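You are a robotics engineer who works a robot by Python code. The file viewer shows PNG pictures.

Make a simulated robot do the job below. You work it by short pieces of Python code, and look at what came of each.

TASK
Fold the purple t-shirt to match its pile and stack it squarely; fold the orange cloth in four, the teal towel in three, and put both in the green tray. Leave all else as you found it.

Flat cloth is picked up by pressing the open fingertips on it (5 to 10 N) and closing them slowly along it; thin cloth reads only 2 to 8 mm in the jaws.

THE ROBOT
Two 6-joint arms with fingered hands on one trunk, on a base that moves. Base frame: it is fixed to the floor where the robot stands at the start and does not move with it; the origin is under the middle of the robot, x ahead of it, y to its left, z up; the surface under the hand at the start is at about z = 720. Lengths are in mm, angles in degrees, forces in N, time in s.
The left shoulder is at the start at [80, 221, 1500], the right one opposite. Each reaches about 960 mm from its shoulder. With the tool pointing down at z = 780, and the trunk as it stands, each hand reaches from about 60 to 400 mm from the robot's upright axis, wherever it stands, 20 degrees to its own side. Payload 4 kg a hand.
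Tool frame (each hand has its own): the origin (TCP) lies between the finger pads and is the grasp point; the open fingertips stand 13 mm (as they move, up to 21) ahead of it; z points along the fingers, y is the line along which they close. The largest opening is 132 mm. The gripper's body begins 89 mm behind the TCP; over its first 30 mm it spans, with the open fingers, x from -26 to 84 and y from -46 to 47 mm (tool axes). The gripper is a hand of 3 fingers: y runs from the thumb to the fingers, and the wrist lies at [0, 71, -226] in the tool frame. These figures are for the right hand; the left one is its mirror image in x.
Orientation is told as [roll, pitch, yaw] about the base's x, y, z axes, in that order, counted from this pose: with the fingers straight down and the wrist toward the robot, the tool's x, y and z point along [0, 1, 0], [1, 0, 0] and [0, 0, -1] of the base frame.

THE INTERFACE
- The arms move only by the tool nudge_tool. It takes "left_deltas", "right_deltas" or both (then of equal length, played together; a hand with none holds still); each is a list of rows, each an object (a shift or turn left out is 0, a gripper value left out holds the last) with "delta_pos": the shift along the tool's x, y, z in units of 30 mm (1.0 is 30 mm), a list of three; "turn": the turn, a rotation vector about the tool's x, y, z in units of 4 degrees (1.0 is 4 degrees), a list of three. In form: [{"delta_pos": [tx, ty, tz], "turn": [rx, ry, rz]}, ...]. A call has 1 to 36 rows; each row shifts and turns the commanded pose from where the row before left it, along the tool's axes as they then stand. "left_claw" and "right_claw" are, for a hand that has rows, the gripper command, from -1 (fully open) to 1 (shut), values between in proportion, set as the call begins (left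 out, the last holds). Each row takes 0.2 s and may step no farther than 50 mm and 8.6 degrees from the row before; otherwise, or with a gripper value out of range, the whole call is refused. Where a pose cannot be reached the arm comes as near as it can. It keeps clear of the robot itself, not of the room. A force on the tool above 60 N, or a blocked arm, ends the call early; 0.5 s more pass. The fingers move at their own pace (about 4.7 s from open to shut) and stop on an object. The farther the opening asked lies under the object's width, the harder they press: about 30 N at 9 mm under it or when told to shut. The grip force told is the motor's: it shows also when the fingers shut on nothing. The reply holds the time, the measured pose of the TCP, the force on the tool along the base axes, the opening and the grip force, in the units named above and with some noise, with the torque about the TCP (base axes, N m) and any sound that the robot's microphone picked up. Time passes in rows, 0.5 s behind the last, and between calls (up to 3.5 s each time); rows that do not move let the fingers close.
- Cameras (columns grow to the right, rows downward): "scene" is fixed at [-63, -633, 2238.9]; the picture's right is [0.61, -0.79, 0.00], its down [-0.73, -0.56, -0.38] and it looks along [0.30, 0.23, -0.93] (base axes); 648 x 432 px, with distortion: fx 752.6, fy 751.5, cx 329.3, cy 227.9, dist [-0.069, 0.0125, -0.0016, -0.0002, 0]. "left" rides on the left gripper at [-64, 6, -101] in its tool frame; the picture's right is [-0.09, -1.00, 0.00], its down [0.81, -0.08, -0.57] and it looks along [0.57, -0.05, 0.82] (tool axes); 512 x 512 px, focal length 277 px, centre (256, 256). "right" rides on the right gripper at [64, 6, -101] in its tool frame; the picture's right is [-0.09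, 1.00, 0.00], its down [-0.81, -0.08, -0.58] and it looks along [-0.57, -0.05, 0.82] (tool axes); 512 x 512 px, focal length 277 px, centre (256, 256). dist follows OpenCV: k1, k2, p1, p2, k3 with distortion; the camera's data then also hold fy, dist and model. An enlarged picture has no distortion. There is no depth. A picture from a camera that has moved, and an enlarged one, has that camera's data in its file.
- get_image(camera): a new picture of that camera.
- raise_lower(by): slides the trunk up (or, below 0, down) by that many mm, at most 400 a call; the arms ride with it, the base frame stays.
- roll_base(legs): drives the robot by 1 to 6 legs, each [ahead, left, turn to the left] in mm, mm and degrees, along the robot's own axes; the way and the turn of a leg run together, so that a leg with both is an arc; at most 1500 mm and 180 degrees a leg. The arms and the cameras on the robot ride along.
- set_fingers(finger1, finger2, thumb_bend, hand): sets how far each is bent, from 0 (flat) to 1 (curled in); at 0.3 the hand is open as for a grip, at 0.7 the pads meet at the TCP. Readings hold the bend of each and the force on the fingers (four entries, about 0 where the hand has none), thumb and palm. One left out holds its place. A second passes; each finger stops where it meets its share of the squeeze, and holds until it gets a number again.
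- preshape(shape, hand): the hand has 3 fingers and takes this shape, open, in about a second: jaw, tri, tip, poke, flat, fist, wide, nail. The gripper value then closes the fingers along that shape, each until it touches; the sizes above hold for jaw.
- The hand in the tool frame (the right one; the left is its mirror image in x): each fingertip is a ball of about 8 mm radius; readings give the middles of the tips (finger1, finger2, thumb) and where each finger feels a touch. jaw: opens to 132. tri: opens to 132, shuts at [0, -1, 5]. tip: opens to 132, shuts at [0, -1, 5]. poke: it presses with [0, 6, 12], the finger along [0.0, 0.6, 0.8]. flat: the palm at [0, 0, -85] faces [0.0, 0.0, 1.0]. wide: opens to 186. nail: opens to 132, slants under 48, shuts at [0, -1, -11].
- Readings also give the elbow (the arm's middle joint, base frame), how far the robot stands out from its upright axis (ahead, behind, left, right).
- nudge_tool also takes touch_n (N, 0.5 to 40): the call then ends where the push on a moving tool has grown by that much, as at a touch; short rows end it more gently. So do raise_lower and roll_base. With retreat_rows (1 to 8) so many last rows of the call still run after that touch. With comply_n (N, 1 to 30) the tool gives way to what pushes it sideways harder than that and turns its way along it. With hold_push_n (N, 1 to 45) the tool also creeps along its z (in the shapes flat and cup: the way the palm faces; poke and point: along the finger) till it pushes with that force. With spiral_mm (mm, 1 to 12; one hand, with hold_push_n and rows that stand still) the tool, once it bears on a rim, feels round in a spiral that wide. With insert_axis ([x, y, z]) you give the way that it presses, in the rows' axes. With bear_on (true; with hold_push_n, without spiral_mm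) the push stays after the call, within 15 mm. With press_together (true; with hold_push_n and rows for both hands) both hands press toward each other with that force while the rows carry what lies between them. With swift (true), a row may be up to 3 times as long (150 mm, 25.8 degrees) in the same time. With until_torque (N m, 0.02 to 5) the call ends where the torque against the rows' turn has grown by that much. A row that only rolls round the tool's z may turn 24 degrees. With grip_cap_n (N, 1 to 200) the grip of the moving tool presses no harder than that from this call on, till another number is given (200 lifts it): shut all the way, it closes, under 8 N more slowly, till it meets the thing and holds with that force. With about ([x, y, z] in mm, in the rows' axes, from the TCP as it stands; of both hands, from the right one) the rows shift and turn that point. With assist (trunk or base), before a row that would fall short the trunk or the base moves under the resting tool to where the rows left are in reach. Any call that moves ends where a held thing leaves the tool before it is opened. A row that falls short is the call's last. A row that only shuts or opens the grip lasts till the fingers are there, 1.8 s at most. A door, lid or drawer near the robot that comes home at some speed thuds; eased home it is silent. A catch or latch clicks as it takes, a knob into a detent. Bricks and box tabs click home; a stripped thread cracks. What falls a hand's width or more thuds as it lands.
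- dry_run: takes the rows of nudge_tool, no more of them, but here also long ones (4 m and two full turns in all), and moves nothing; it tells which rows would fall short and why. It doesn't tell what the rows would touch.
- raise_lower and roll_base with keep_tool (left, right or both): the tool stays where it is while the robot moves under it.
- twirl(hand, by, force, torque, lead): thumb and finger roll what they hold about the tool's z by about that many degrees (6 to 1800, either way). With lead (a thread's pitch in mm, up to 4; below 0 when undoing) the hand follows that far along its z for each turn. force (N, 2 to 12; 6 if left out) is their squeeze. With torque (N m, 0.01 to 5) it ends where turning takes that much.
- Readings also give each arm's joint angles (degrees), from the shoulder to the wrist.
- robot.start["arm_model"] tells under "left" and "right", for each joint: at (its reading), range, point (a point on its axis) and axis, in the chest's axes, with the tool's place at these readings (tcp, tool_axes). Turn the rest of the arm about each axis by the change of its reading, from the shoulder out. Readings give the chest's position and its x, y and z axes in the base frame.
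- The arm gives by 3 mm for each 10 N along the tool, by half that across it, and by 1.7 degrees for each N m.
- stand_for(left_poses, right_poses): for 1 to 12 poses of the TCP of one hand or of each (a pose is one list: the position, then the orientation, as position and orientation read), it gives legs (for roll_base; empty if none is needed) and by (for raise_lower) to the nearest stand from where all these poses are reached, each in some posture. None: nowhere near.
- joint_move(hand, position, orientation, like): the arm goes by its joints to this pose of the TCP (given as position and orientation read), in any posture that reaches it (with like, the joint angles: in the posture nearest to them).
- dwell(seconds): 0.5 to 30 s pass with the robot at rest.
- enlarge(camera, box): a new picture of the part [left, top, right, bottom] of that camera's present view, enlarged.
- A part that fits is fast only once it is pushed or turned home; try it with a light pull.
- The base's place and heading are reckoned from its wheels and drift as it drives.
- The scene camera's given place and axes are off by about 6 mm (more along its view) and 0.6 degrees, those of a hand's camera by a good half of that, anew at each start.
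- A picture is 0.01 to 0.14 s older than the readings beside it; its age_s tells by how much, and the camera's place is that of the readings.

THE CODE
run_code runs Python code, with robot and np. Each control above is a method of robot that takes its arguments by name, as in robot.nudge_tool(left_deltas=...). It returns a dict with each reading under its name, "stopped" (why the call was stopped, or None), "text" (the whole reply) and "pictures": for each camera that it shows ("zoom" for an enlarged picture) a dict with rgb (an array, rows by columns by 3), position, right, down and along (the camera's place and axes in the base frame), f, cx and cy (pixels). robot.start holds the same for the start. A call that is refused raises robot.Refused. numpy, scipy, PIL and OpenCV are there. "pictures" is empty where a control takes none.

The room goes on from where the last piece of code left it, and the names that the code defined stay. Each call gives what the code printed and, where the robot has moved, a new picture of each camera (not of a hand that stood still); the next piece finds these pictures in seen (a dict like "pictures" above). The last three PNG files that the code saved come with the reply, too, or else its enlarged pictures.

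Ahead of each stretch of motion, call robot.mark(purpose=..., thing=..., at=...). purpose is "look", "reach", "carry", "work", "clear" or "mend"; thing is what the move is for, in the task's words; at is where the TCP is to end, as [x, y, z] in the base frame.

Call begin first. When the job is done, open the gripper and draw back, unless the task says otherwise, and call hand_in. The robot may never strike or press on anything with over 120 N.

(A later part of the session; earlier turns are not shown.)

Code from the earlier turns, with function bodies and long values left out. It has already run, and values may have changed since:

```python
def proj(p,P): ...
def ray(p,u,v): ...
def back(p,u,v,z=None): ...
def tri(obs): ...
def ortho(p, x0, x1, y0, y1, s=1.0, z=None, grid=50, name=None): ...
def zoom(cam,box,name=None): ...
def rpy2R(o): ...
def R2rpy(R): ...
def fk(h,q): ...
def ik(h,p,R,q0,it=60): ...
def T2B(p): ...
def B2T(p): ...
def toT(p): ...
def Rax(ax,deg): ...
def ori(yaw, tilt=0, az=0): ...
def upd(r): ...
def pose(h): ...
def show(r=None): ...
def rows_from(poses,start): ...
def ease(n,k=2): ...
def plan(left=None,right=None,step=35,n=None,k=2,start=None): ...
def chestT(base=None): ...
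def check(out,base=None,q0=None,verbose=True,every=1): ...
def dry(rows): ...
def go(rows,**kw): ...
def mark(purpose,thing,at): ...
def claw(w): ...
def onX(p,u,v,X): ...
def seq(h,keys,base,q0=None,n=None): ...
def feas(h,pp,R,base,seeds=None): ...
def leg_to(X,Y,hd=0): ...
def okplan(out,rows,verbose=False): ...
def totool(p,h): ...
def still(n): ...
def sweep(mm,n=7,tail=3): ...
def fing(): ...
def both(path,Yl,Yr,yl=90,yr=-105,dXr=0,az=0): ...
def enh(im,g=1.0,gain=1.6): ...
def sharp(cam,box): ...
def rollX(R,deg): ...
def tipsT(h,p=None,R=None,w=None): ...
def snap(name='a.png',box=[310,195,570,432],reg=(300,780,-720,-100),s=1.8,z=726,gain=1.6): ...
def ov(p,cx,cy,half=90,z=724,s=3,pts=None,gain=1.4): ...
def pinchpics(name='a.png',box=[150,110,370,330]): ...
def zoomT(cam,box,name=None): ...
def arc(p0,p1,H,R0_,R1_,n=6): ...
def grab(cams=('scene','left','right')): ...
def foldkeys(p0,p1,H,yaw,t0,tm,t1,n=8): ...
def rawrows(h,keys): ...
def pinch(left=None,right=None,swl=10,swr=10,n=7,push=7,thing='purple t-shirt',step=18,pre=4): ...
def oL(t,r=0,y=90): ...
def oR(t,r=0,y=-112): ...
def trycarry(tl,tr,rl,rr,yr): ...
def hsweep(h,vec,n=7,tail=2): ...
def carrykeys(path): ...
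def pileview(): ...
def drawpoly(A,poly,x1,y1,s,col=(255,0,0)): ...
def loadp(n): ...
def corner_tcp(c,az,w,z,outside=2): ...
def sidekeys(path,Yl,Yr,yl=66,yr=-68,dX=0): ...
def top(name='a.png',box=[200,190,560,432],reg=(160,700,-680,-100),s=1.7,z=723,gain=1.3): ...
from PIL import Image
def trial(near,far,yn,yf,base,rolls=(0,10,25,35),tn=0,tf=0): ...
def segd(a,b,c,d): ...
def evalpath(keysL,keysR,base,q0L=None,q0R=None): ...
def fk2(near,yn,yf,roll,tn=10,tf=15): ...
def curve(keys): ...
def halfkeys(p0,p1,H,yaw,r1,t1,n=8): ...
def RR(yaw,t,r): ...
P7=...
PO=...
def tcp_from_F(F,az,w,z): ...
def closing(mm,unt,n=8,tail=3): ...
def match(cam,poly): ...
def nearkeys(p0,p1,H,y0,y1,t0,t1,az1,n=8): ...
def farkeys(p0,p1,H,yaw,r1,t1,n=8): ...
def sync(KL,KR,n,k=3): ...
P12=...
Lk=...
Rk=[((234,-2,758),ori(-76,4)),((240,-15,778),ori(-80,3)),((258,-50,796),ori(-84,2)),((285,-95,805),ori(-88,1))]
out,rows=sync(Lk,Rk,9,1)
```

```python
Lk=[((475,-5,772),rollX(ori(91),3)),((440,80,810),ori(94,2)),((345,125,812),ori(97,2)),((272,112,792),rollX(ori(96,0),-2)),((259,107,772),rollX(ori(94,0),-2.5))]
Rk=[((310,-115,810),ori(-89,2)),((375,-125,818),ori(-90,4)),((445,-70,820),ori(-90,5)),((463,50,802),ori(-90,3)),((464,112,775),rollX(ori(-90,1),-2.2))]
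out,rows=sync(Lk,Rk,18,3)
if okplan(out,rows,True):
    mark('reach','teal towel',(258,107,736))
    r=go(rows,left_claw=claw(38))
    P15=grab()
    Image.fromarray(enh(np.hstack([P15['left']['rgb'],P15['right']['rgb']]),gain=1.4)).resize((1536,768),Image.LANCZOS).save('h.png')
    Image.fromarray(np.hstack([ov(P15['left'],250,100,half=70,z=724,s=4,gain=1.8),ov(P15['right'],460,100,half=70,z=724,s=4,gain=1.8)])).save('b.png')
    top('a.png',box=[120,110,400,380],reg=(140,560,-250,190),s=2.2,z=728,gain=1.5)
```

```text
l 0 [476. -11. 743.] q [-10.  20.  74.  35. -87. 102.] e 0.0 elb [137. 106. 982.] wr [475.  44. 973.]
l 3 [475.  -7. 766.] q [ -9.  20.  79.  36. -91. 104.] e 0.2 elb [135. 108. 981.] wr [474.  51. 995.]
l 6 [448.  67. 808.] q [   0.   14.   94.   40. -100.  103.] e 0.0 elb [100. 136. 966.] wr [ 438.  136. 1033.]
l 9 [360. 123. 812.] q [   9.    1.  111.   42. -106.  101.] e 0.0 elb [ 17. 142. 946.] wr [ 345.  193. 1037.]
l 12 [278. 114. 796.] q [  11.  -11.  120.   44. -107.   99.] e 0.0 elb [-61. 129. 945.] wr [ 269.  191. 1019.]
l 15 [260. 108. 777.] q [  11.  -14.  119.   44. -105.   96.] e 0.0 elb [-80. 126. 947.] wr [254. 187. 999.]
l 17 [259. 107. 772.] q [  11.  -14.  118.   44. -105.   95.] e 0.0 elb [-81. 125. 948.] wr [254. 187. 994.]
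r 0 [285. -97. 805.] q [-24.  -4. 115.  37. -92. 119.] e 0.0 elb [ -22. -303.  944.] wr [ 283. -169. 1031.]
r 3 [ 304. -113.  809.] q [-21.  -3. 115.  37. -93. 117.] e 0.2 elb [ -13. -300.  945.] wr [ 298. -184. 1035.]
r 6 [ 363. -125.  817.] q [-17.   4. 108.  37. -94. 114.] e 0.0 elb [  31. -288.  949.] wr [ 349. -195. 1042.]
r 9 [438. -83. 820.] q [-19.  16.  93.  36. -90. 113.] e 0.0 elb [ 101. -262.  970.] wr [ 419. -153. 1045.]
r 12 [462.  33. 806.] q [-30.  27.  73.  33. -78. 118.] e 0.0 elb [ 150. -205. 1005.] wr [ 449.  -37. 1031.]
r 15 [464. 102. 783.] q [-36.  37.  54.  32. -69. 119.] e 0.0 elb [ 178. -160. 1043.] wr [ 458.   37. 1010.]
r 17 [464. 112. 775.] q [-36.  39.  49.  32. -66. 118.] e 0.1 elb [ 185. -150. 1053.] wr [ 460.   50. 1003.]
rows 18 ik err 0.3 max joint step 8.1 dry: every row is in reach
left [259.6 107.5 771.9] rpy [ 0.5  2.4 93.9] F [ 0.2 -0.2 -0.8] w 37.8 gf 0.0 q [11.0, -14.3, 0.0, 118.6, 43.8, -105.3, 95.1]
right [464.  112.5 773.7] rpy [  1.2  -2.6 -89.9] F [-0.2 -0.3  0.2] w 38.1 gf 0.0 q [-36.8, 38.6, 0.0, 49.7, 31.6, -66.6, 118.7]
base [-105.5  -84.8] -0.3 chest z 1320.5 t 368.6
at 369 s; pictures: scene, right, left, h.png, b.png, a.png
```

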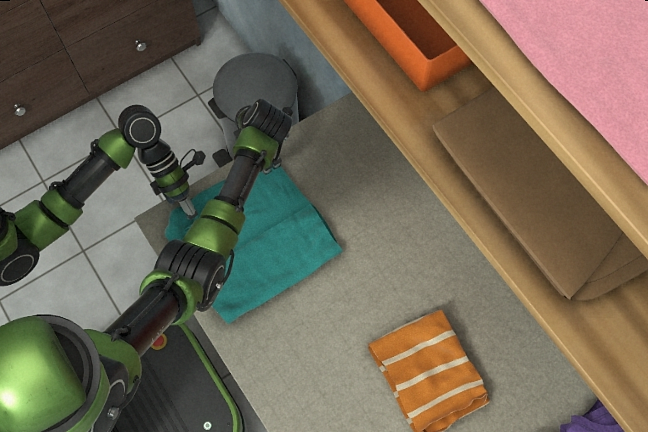

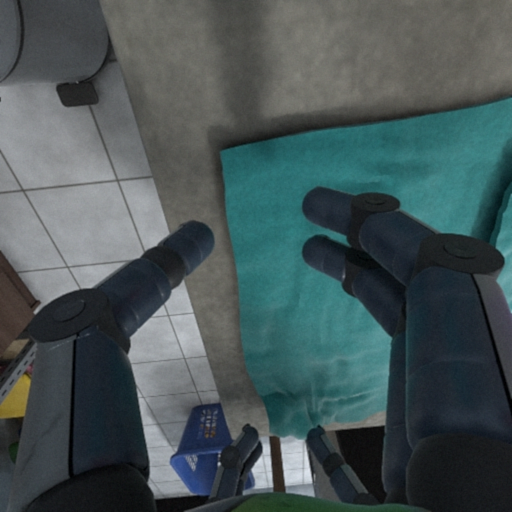

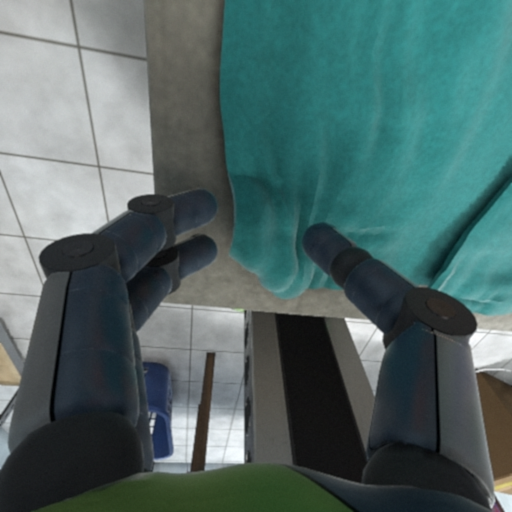

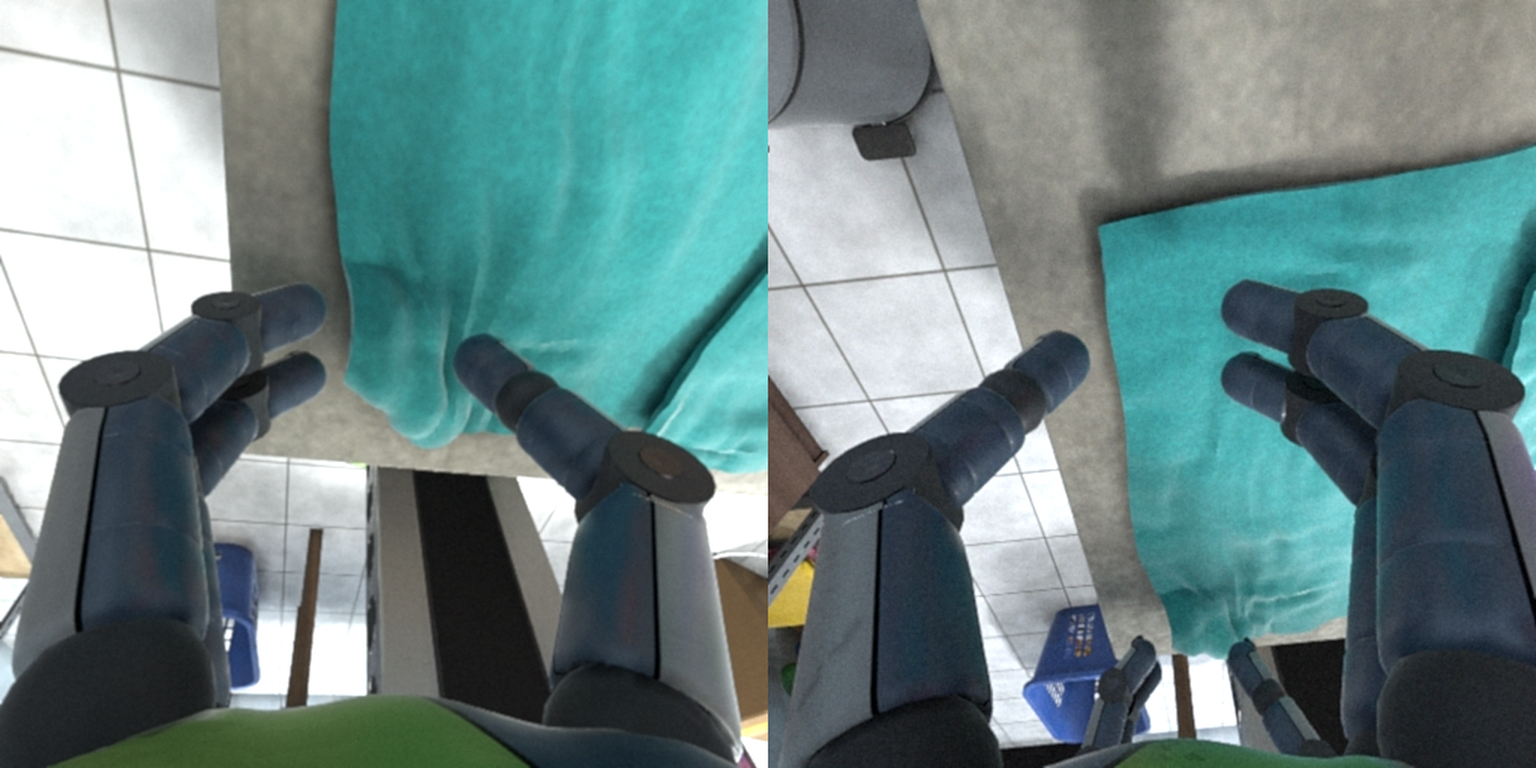

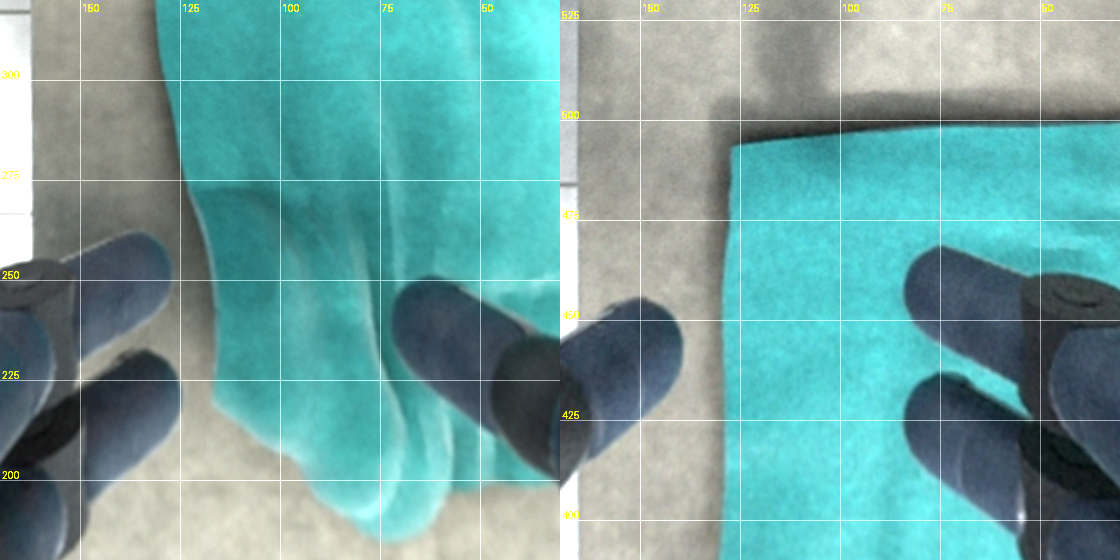

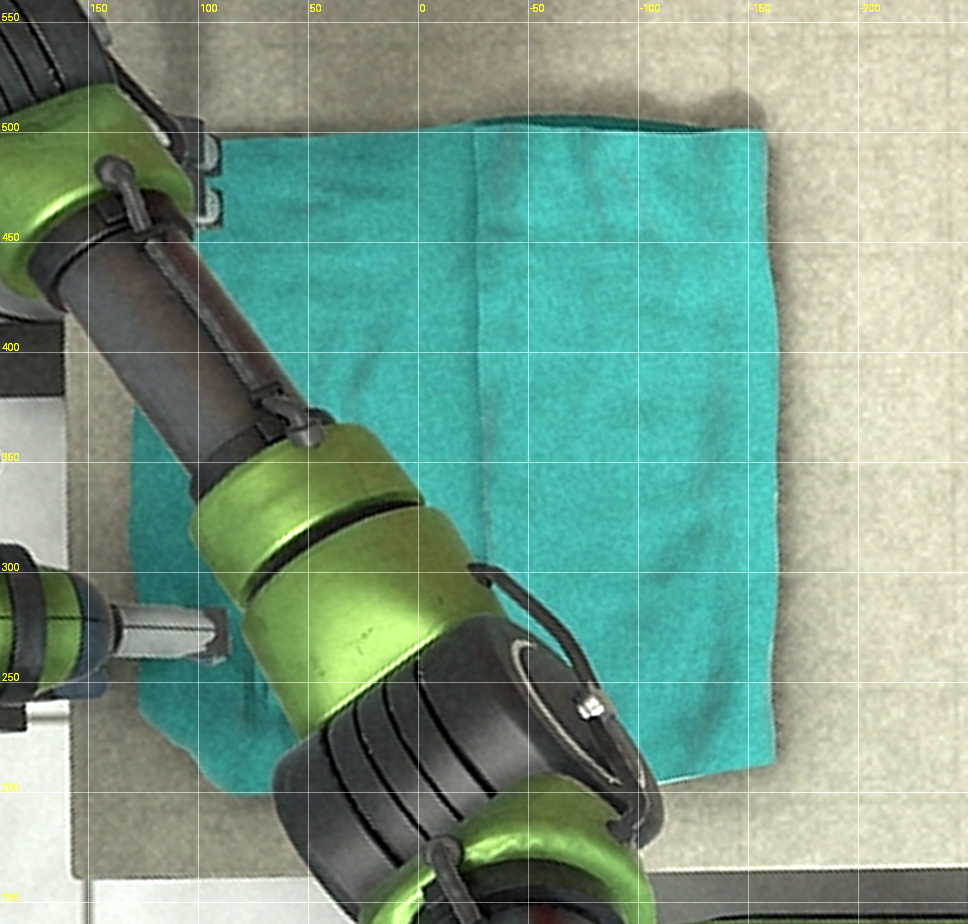

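```python
out,rows=plan(left=[((270,106,741),rollX(ori(92,0),-2.3))],right=[((468,107.5,741),rollX(ori(-90,0),-2.2))],step=12,k=2)
if okplan(out,rows):
    r=go(rows)
    r=go({h:still(4) for h in('left','right')},hold_push_n=7)
    fing()
    mark('work','teal towel',(270,94,735))
    r=go({'left':sweep(12,7,5),'right':sweep(-12,7,5)},hold_push_n=7,left_claw=1,right_claw=1)
    fing()
    pinchpics('a.png',[110,90,410,390])
```

```text
rows 5 ik err 0.2 max joint step 3.7 dry: every row is in reach
left [269.8 105.7 740.9] rpy [ 0.   2.4 92.4] F [-0.3  0.1 -0.3] w 37.8 gf 0.0 q [10.3, -13.2, 0.0, 112.5, 43.0, -101.8, 90.7]
right [468.1 107.3 741. ] rpy [ -0.2  -2.1 -89.9] F [-0.  -0.2 -0.2] w 38.1 gf 0.0 q [-35.7, 41.5, 0.0, 38.8, 35.0, -61.2, 113.2]
base [-105.5  -84.8] -0.3 chest z 1320.5 t 369.9
left [270.2 105.4 735.5] rpy [-0.2  2.1 92.4] F [-1.5  0.6 10.2] w 38.5 gf 0.1 q [10.1, -13.1, 0.0, 111.4, 42.6, -100.9, 90.1]
right [468.  107.4 735.3] rpy [  0.   -2.1 -89.9] F [-1.9 -0.6  8.3] w 38.9 gf 0.0 q [-35.7, 42.7, 0.0, 35.5, 35.7, -59.4, 111.8]
base [-105.6  -84.8] -0.3 chest z 1320.7 t 371.4
left [2.6, 4.7, 0.0, 0.0, 0.1, 0.0] [[-12.1, 26.5, 4.9], [11.9, 26.6, 5.3], [-0.9, -28.0, 3.7]] [[-10.7, 27.3, 14.3], [11.8, 27.3, 13.7], None]
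right [0.0, 0.0, 0.0, 0.1, 2.4, 0.0] [[12.2, 27.1, 4.9], [-11.8, 27.3, 5.2], [-0.3, -27.4, 3.3]] [None, None, [-0.3, -31.3, 14.3]]
left [271.3  94.  734.1] rpy [-0.3  2.4 92.5] F [1.6 1.  3.7] w 4.3 gf 30.0 q [8.1, -13.4, 0.0, 111.4, 42.9, -99.2, 91.4]
right [467.8  96.3 735.4] rpy [ -0.1  -2.1 -89.9] F [-1.1  0.5  5.3] w 3.4 gf 29.7 q [-34.9, 40.2, 0.0, 40.2, 35.2, -61.8, 112.4]
base [-105.5  -84.8] -0.3 chest z 1320.5 t 374.0
left [0.0, 0.0, 0.1, 0.0, 0.0, 0.1] [[-11.7, 1.2, 3.8], [11.5, -0.7, 3.6], [-0.1, -14.8, 1.9]] [[-10.7, 27.3, 14.3], [11.8, 27.3, 13.7], None]
right [0.1, 0.0, 0.0, 0.1, 0.1, 0.0] [[12.1, 13.1, 3.4], [-11.8, 13.0, 4.6], [0.1, -4.3, 3.6]] [None, None, [-0.3, -31.3, 14.3]]
at 374 s; pictures: scene, right, left, a.png
```

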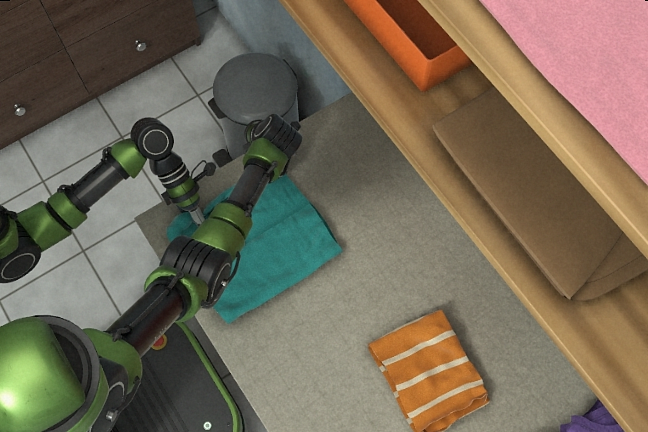

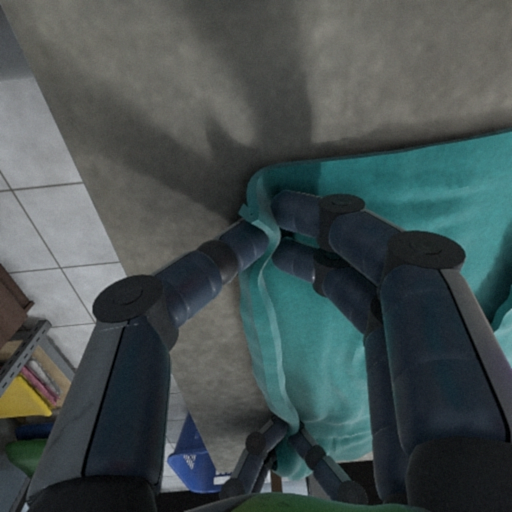

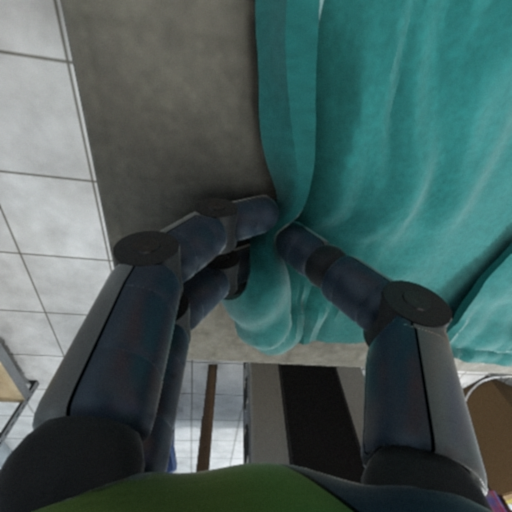

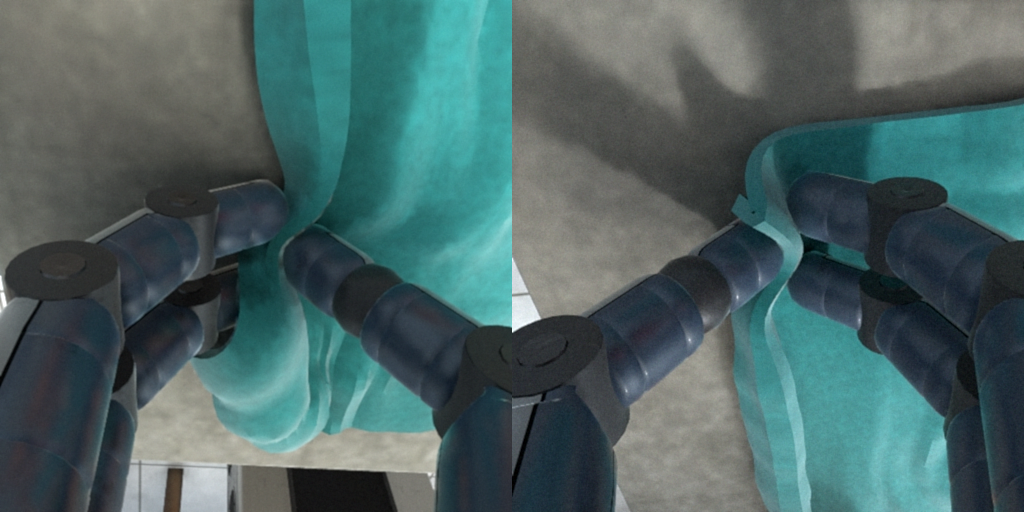

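```python
pl,Rl=pose('left');pr,Rr=pose('right')
Lk=farkeys(pl,(280,-100,762),85,92,28,3)
Rk=farkeys(pr,(477,-96,762),85,-89,28,0)
out,rows=sync(Lk,Rk,19)
if okplan(out,rows,True):
    mark('work','teal towel',(280,-100,762))
    r=go(rows)
    P16=grab()
    Image.fromarray(enh(np.hstack([P16['left']['rgb'],P16['right']['rgb']]),gain=1.4)).resize((1536,768),Image.LANCZOS).save('h.png')
    top('a.png',box=[120,110,400,380],reg=(140,560,-250,190),s=2.2,z=730,gain=1.5)
```

```text
l 0 [271.  94. 738.] q [  7. -13. 112.  42. -99.  93.] e 0.1 elb [-75. 131. 946.] wr [267. 171. 962.]
l 3 [272.  83. 776.] q [   1.  -12.  119.   38. -102.  100.] e 0.0 elb [-71. 136. 946.] wr [ 268.  141. 1005.]
l 6 [274.  43. 817.] q [ -11.  -10.  124.   31. -103.  113.] e 0.0 elb [-54. 142. 944.] wr [ 268.   79. 1050.]
l 9 [276. -12. 833.] q [ -25.   -5.  123.   22. -103.  124.] e 0.0 elb [-22. 134. 943.] wr [ 267.   -3. 1069.]
l 12 [278. -65. 823.] q [ -36.    0.  115.   13. -101.  131.] e 0.0 elb [  5. 112. 946.] wr [ 267.  -81. 1058.]
l 15 [280. -95. 786.] q [-42.   4. 105.   8. -96. 134.] e 0.0 elb [ 18.  95. 948.] wr [ 266. -132. 1019.]
l 18 [ 280. -100.  762.] q [-43.   4. 100.   6. -93. 135.] e 0.0 elb [ 19.  92. 949.] wr [ 266. -143.  994.]
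r 0 [468.  96. 740.] q [-34.  40.  41.  36. -62. 112.] e 0.0 elb [ 193. -154. 1058.] wr [468.  32. 967.]
r 3 [468.  85. 777.] q [-32.  35.  55.  39. -70. 114.] e 0.0 elb [ 178. -177. 1035.] wr [470.   3. 998.]
r 6 [470.  45. 818.] q [-27.  29.  70.  44. -78. 114.] e 0.0 elb [ 163. -210. 1012.] wr [ 471.  -58. 1030.]
r 9 [473.  -9. 834.] q [-19.  25.  78.  52. -83. 110.] e 0.0 elb [ 150. -245.  996.] wr [ 474. -136. 1033.]
r 12 [475. -61. 823.] q [-11.  21.  78.  60. -86. 103.] e 0.0 elb [ 139. -273.  986.] wr [ 476. -209. 1007.]
r 15 [477. -91. 786.] q [ -6.  21.  71.  66. -86.  93.] e 0.0 elb [ 137. -289.  984.] wr [ 478. -255.  957.]
r 18 [477. -96. 762.] q [ -5.  21.  65.  68. -85.  88.] e 0.0 elb [ 140. -291.  986.] wr [ 478. -264.  928.]
rows 19 ik err 0.3 max joint step 5.8 dry: every row is in reach
left [ 277.6 -101.9  759.5] rpy [ -3.9 -27.9  92. ] F [ 3.9  0.5 -0.1] w 4.0 gf 30.2 q [-43.7, 3.2, 0.0, 100.5, 6.2, -92.7, 134.7]
right [476.  -98.8 759.7] rpy [  0.4  27.8 -89.1] F [-1.6  1.5 -1.5] w 3.1 gf 30.0 q [-5.1, 20.4, 0.0, 66.8, 67.9, -85.1, 88.5]
base [-105.5  -84.8] -0.3 chest z 1320.5 t 378.3
at 378 s; pictures: scene, right, left, h.png, a.png
```

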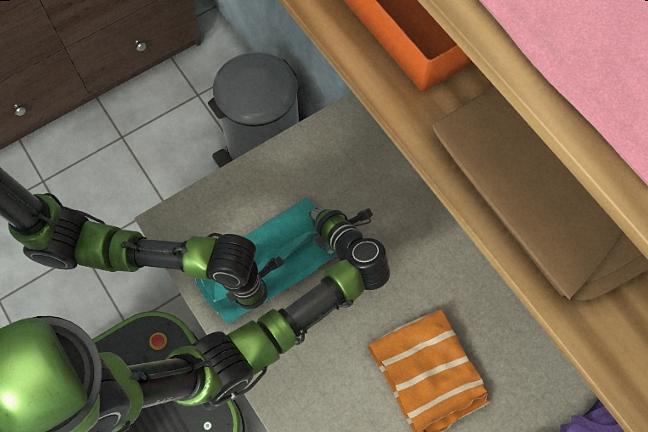

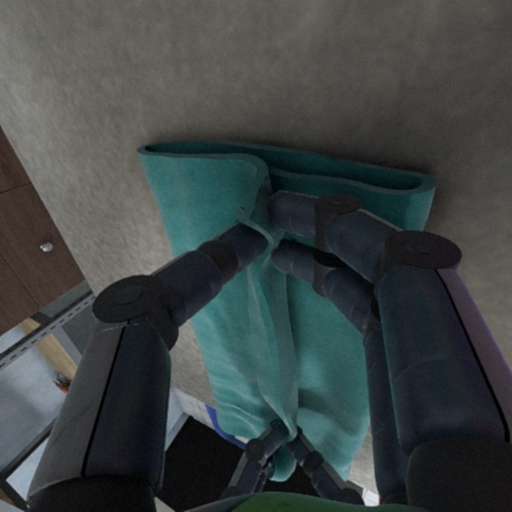

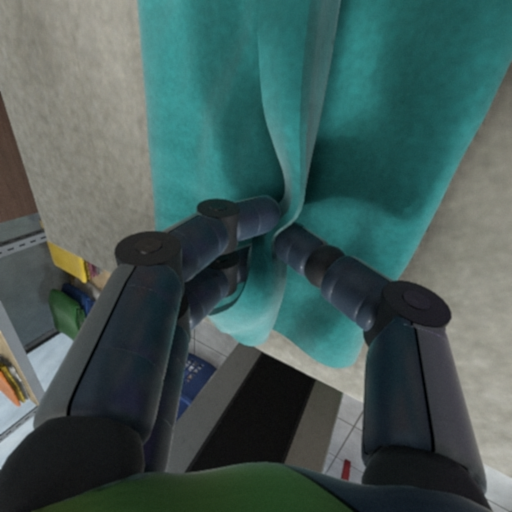

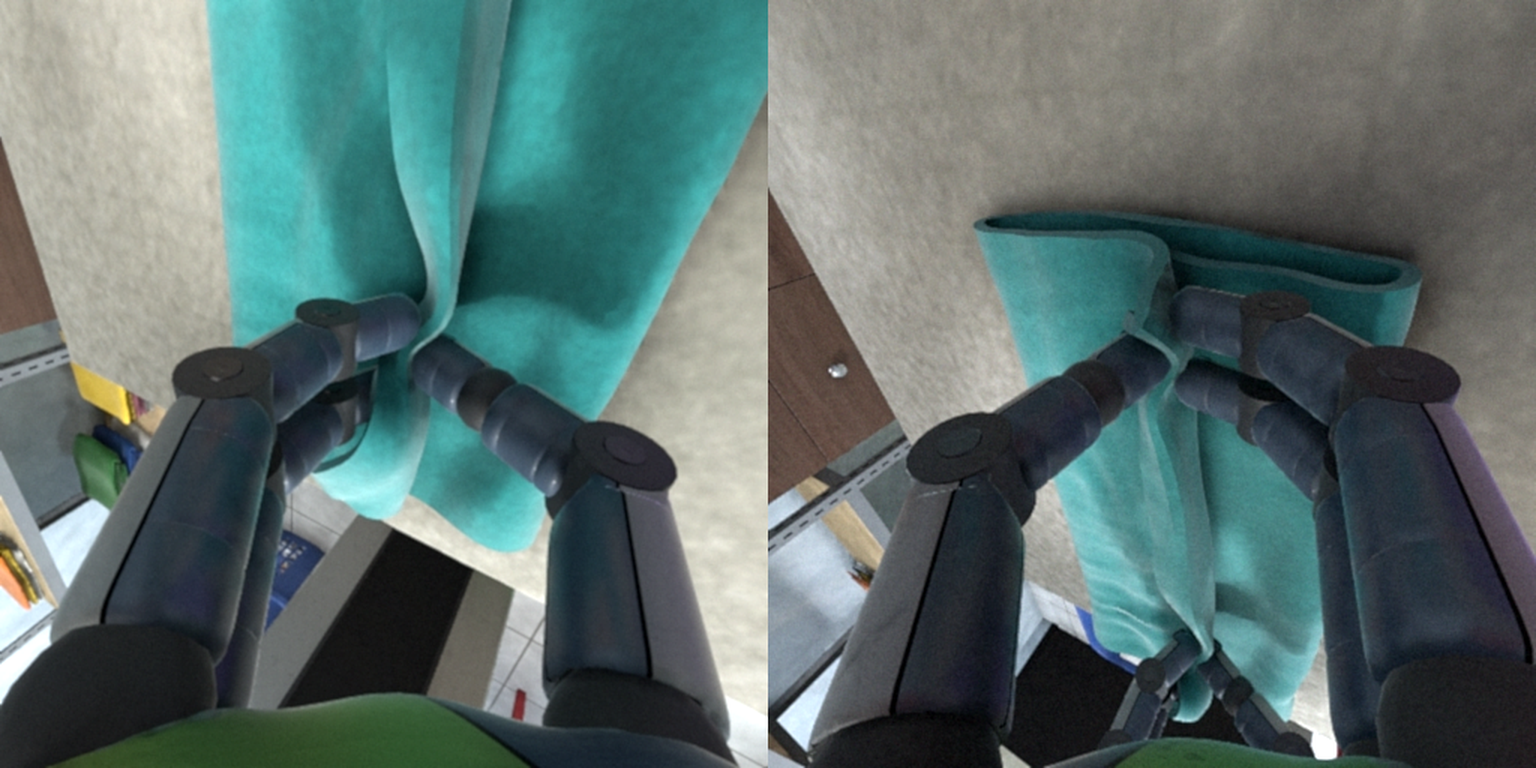

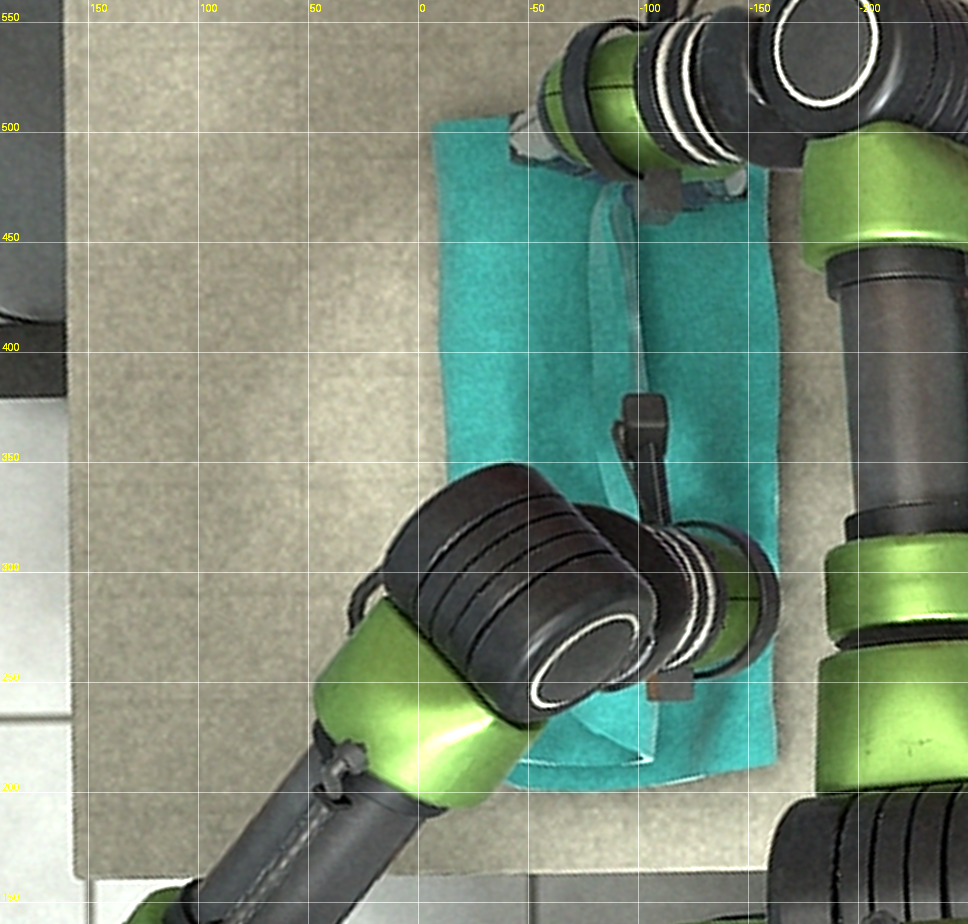

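```python
out,rows=plan(left=[((280,-110,755),rollX(ori(92,3),28))],right=[((476,-109,755),rollX(ori(-89,0),28))],step=8,k=1)
if okplan(out,rows):
    r=go(rows)
    Lk=[((272,-128,752),rollX(ori(88,3),18)),((254,-152,749),rollX(ori(82,4),7)),((236,-178,748),rollX(ori(78,5),2))]
    Rk=[((476,-130,752),rollX(ori(-89),18)),((477,-155,749),rollX(ori(-89),6)),((478,-180,749),rollX(ori(-89),0))]
    out,rows=sync(Lk,Rk,9,2)
    rows={h:still(2)+v for h,v in rows.items()}
    if okplan(out,rows,True):
        mark('clear','teal towel',(236,-178,748))
        r=go(rows,left_claw=claw(26),right_claw=claw(26))
        P17=grab()
        Image.fromarray(enh(np.hstack([P17['left']['rgb'],P17['right']['rgb']]),gain=1.4)).resize((1536,768),Image.LANCZOS).save('h.png')
        top('a.png',box=[120,110,400,380],reg=(140,560,-250,190),s=2.2,z=730,gain=1.5)
```

```text
rows 3 ik err 0.1 max joint step 1.3 dry: every row is in reach
left [ 279.7 -109.3  754.8] rpy [ -3.9 -27.9  92. ] F [1.8 0.8 0.5] w 4.0 gf 30.3 q [-44.2, 4.2, 0.0, 98.5, 6.1, -91.7, 135.2]
right [ 476.5 -108.5  754.6] rpy [  0.6  28.2 -89. ] F [-0.9  1.9 -1.2] w 3.1 gf 30.4 q [-3.9, 20.4, 0.0, 65.7, 68.4, -85.8, 86.8]
base [-105.5  -84.8] -0.3 chest z 1320.5 t 379.3
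l 0 [ 279. -112.  754.] q [-44.   4.  98.   7. -91. 134.] e 0.1 elb [ 21.  89. 949.] wr [ 266. -149.  987.]
l 3 [ 268. -134.  751.] q [-42.   1. 102.  18. -86. 129.] e 0.0 elb [  6. 106. 946.] wr [ 259. -124.  987.]
l 6 [ 244. -167.  748.] q [-43.  -3. 105.  27. -80. 122.] e 0.3 elb [-11. 121. 944.] wr [ 238. -113.  979.]
l 8 [ 236. -178.  748.] q [-44.  -3. 105.  29. -78. 121.] e 0.0 elb [-14. 123. 944.] wr [ 231. -117.  976.]
r 0 [ 476. -111.  754.] q [ -4.  21.  65.  67. -86.  87.] e 0.1 elb [ 139. -296.  984.] wr [ 477. -276.  924.]
r 3 [ 476. -137.  751.] q [ -5.  20.  71.  55. -87.  93.] e 0.0 elb [ 136. -292.  983.] wr [ 477. -262.  952.]
r 6 [ 478. -169.  749.] q [ -7.  21.  74.  42. -90.  97.] e 0.3 elb [ 137. -288.  983.] wr [ 479. -250.  971.]
r 8 [ 478. -180.  749.] q [ -7.  21.  74.  40. -90.  97.] e 0.0 elb [ 137. -288.  984.] wr [ 479. -251.  975.]
rows 11 ik err 0.3 max joint step 5.2 dry: every row is in reach
left [ 236.4 -178.4  748.5] rpy [-4.6 -3.1 78.2] F [0.6 0.4 0.1] w 25.6 gf 0.0 q [-44.2, -3.5, 0.0, 105.4, 28.7, -78.1, 121.0]
right [ 478.6 -180.   749.6] rpy [  0.    0.2 -88.8] F [ 0.2 -0.3 -0.3] w 26.4 gf 0.0 q [-6.8, 20.4, 0.0, 74.9, 40.0, -90.7, 97.3]
base [-105.5  -84.8] -0.3 chest z 1320.5 t 382.6
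at 383 s; pictures: scene, right, left, h.png, a.png
```

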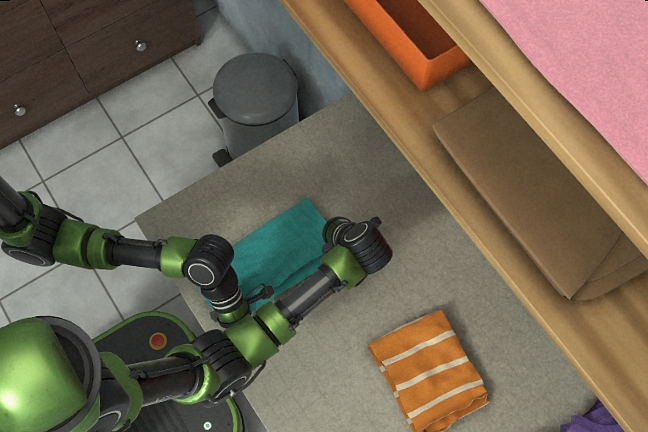

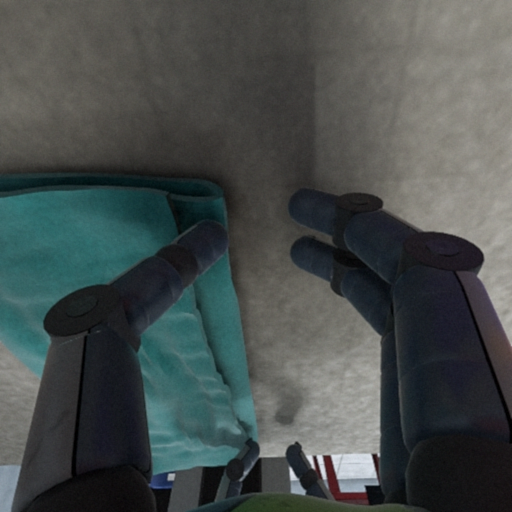

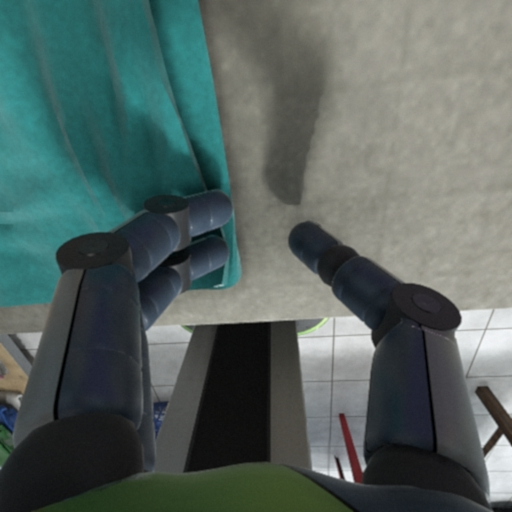

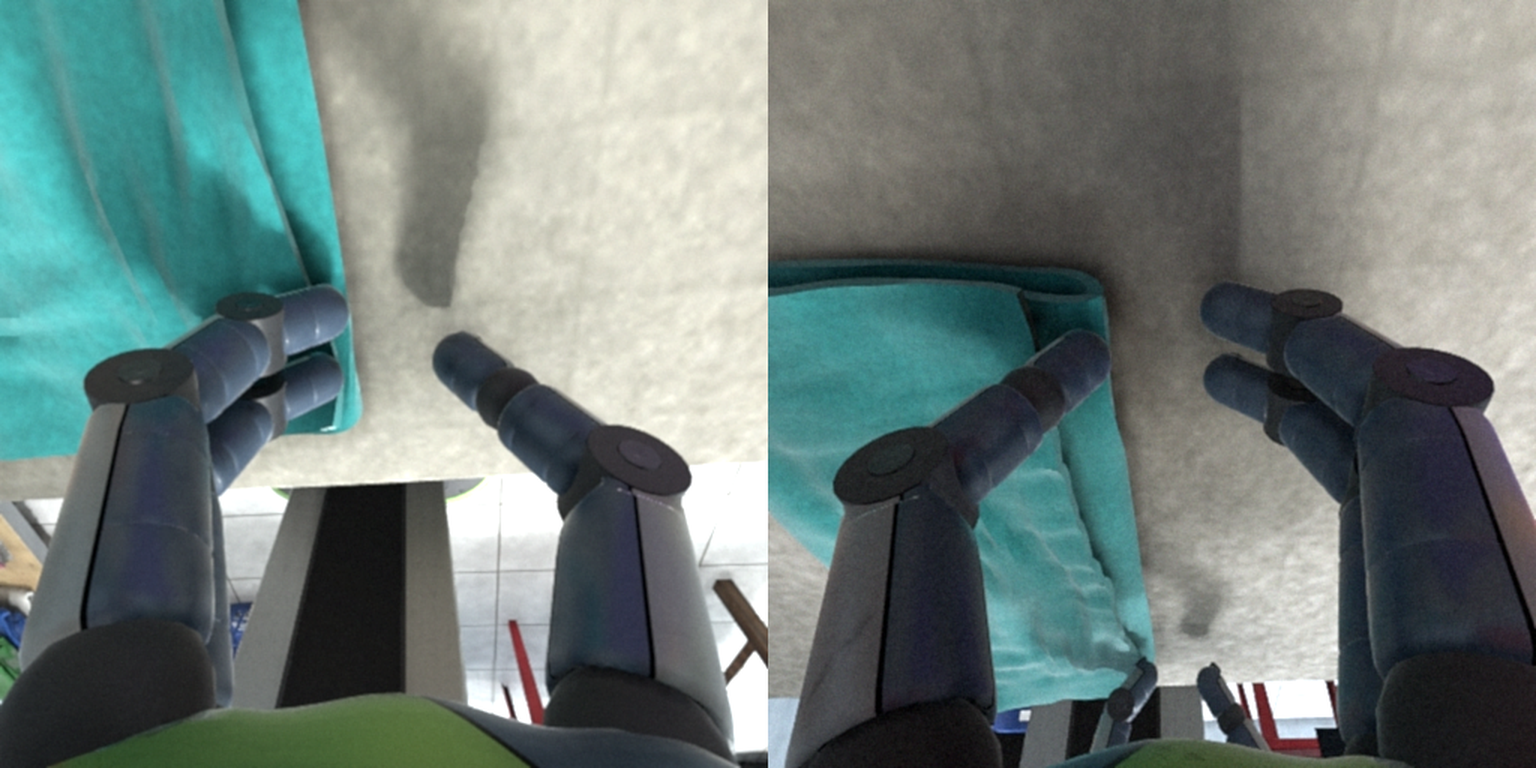

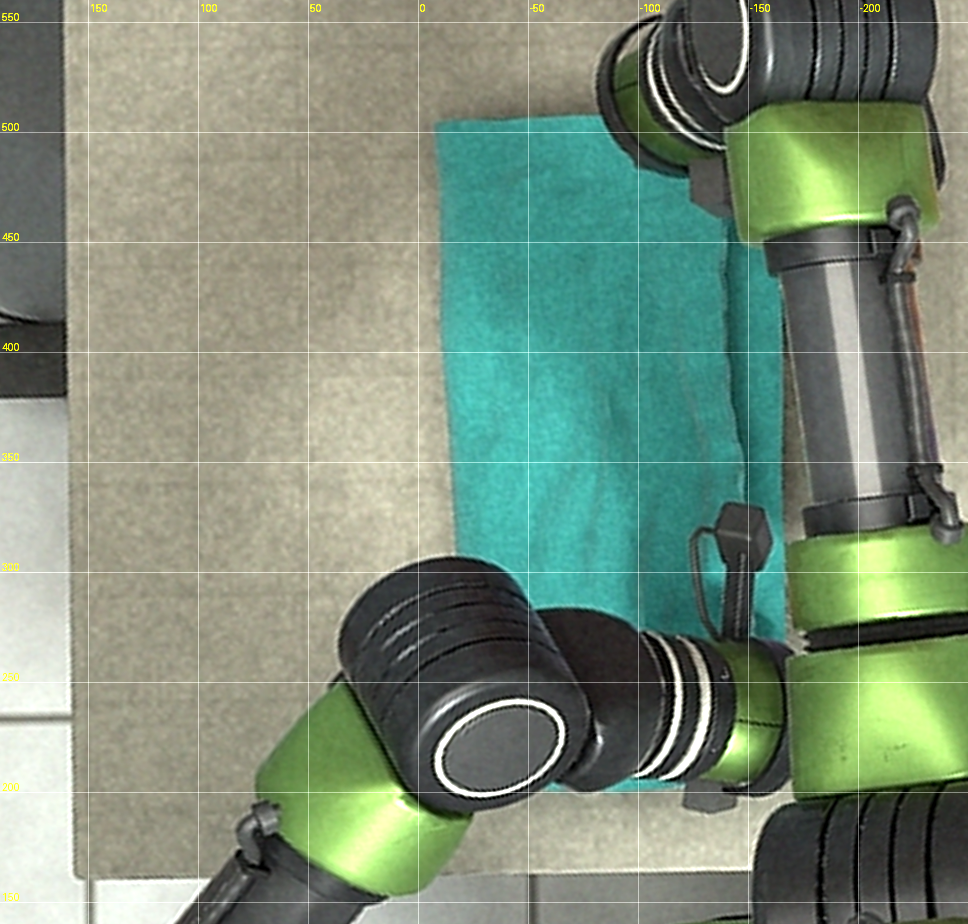

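```python
ims=[]
for PP,c in((P12,'right'),(P17,'right'),(P17,'left'),(PO,'left'),(P7,'left'),(PO,'right')):
    ims.append(enh(ortho(PP[c],-700,500,-1900,-500,0.33,z=0,grid=200),gain=1.2))
Image.fromarray(np.vstack([np.hstack(ims[:3]),np.hstack(ims[3:])])).save('a.png')
Image.fromarray(enh(np.hstack([PO['left']['rgb'],PO['right']['rgb']]),gain=1.2)).resize((1536,768),Image.LANCZOS).save('h.png')
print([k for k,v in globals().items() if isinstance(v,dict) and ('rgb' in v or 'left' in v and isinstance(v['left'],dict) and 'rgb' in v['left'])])
import glob;print(sorted(glob.glob('*.p*'))[:60])
```

```text
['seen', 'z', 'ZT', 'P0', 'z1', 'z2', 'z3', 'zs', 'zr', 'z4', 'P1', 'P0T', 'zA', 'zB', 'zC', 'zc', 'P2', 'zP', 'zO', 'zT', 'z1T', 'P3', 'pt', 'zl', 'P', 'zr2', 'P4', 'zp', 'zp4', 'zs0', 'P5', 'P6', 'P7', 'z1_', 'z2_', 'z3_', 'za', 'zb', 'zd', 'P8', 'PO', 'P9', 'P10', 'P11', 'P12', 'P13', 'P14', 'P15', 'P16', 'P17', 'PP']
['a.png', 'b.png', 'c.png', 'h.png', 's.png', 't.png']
at 383 s; pictures: a.png, h.png
```

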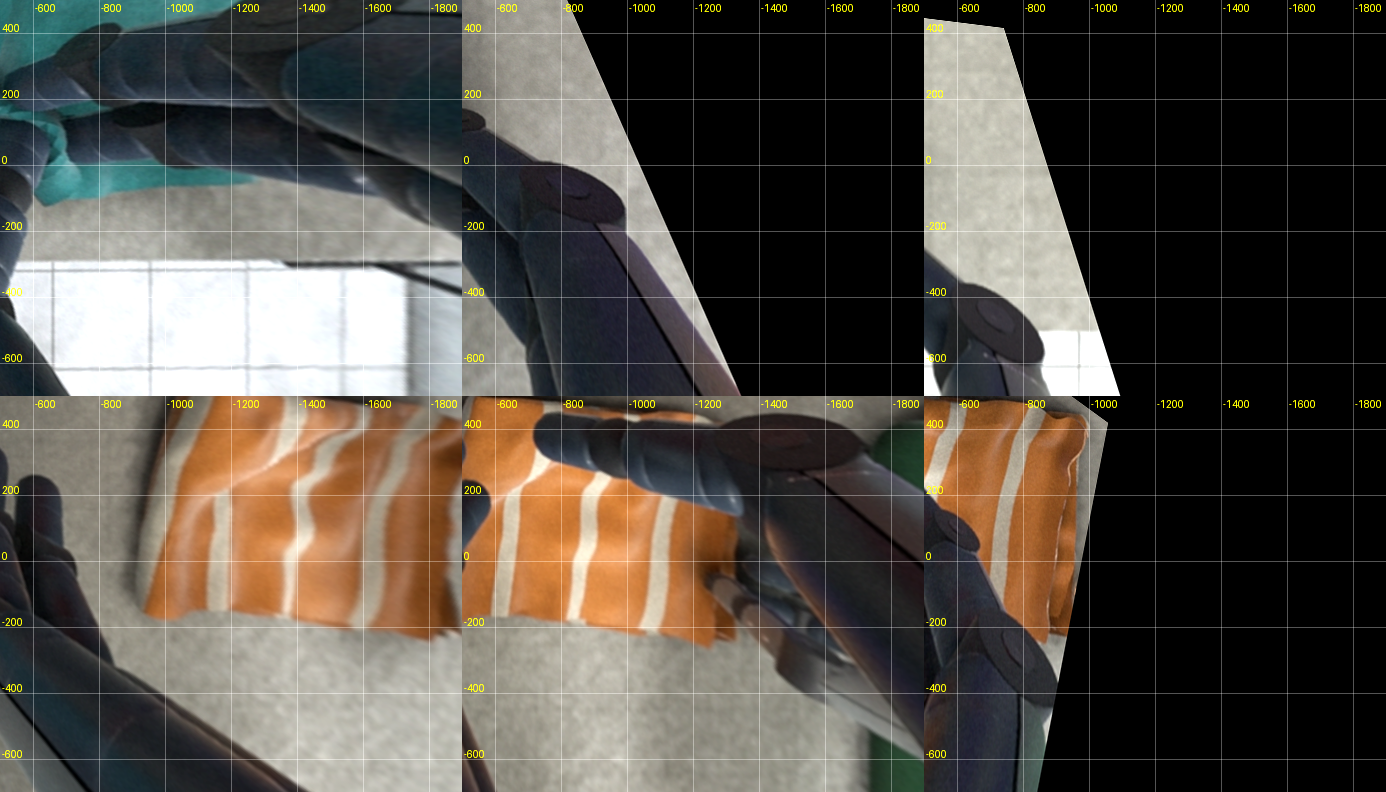

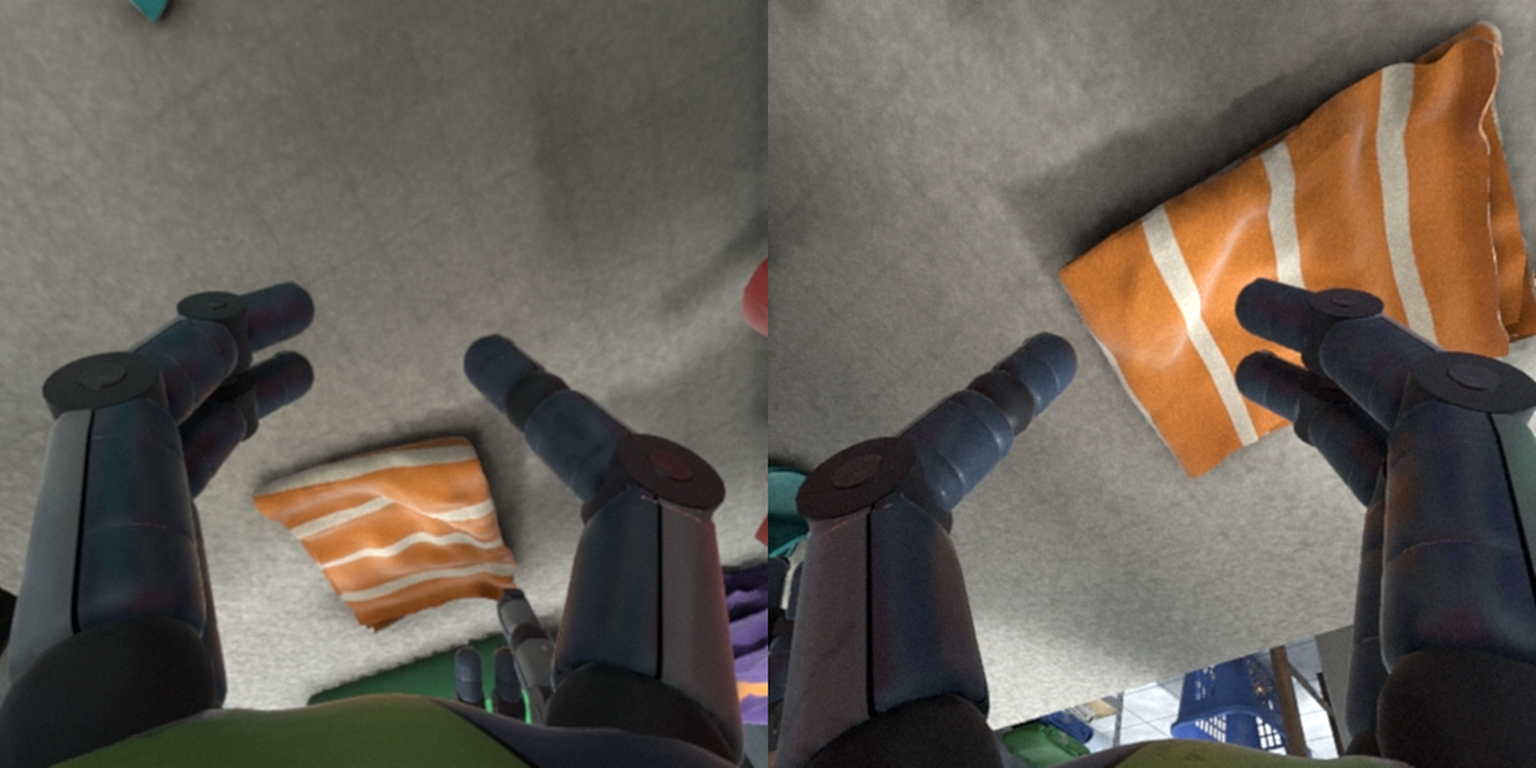

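```python
print(tri([(PO['left'],316,298),(PO['right'],194.5,181)]))
print(tri([(PO['left'],169,331),(PO['right'],285,318)]))
zl=PO['left'];Image.fromarray(enh(zl['rgb'][270:430,150:360],gain=1.5)).resize((1050,800),Image.LANCZOS).save('a.png')
Lk=[((236,-165,785),ori(80,5)),((270,-50,825),ori(84,5)),((370,-10,835),ori(85,4)),((435,-70,835),ori(84,3)),((442,-140,830),ori(83,2))]
Rk=[((478,-190,785),ori(-89,2)),((455,-290,825),ori(-93,4)),((370,-320,835),ori(-98,4)),((318,-250,835),ori(-103,3)),((318,-125,830),ori(-107,2))]
out,rows=sync(Lk,Rk,19,3)
ok=okplan(out,rows,True)
```

```text
(array([ 589.82827705, -385.03756125,  744.16904495]), [array([-1. ,  0.5]), array([-0.9, -1.1])])
(array([ 422.93207203, -360.9036981 ,  728.73499971]), [array([-2.2,  2.4]), array([-1.4, -2.9])])
l 0 [ 236. -178.  751.] q [-44.  -3. 105.  29. -78. 121.] e 0.0 elb [-14. 123. 944.] wr [ 231. -117.  979.]
l 3 [ 236. -170.  777.] q [-42.  -4. 111.  30. -81. 123.] e 0.2 elb [-20. 129. 944.] wr [ 229. -102. 1003.]
l 6 [256. -79. 817.] q [-28.  -9. 122.  35. -92. 117.] e 0.0 elb [-46. 145. 944.] wr [ 245.   -9. 1043.]
l 9 [335. -16. 834.] q [ -13.   -0.  116.   40. -102.  109.] e 0.0 elb [  8. 127. 945.] wr [ 325.   54. 1059.]
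l 12 [417. -39. 835.] q [ -13.   13.  100.   39. -100.  108.] e 0.0 elb [ 90. 108. 963.] wr [ 411.   31. 1061.]
l 15 [ 440. -106.  833.] q [-20.  19.  90.  38. -95. 111.] e 0.0 elb [124.  80. 980.] wr [ 439.  -36. 1059.]
l 18 [ 442. -140.  830.] q [-23.  22.  86.  37. -92. 113.] e 0.0 elb [134.  65. 987.] wr [ 443.  -70. 1056.]
r 0 [ 479. -180.  752.] q [ -7.  21.  75.  40. -91.  97.] e 0.0 elb [ 137. -288.  984.] wr [ 479. -252.  978.]
r 3 [ 478. -186.  777.] q [ -6.  20.  80.  40. -94.  99.] e 0.2 elb [ 131. -291.  981.] wr [ 473. -257. 1002.]
r 6 [ 465. -265.  817.] q [   3.   16.   92.   41. -102.   98.] e 0.0 elb [ 113. -315.  972.] wr [ 449. -336. 1042.]
r 9 [ 400. -315.  834.] q [  11.    7.  106.   43. -108.  100.] e 0.0 elb [  55. -323.  954.] wr [ 376. -386. 1058.]
r 12 [ 330. -288.  835.] q [   8.   -4.  120.   42. -106.  107.] e 0.0 elb [ -17. -308.  944.] wr [ 304. -357. 1059.]
r 15 [ 318. -191.  833.] q [ -9.  -6. 122.  36. -94. 122.] e 0.0 elb [ -31. -307.  944.] wr [ 290. -260. 1058.]
r 18 [ 318. -125.  830.] q [-20.  -4. 119.  31. -87. 132.] e 0.2 elb [ -18. -302.  944.] wr [ 289. -193. 1055.]
rows 19 ik err 0.3 max joint step 8.3 dry: every row is in reach
at 383 s; pictures: scene, a.png
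```

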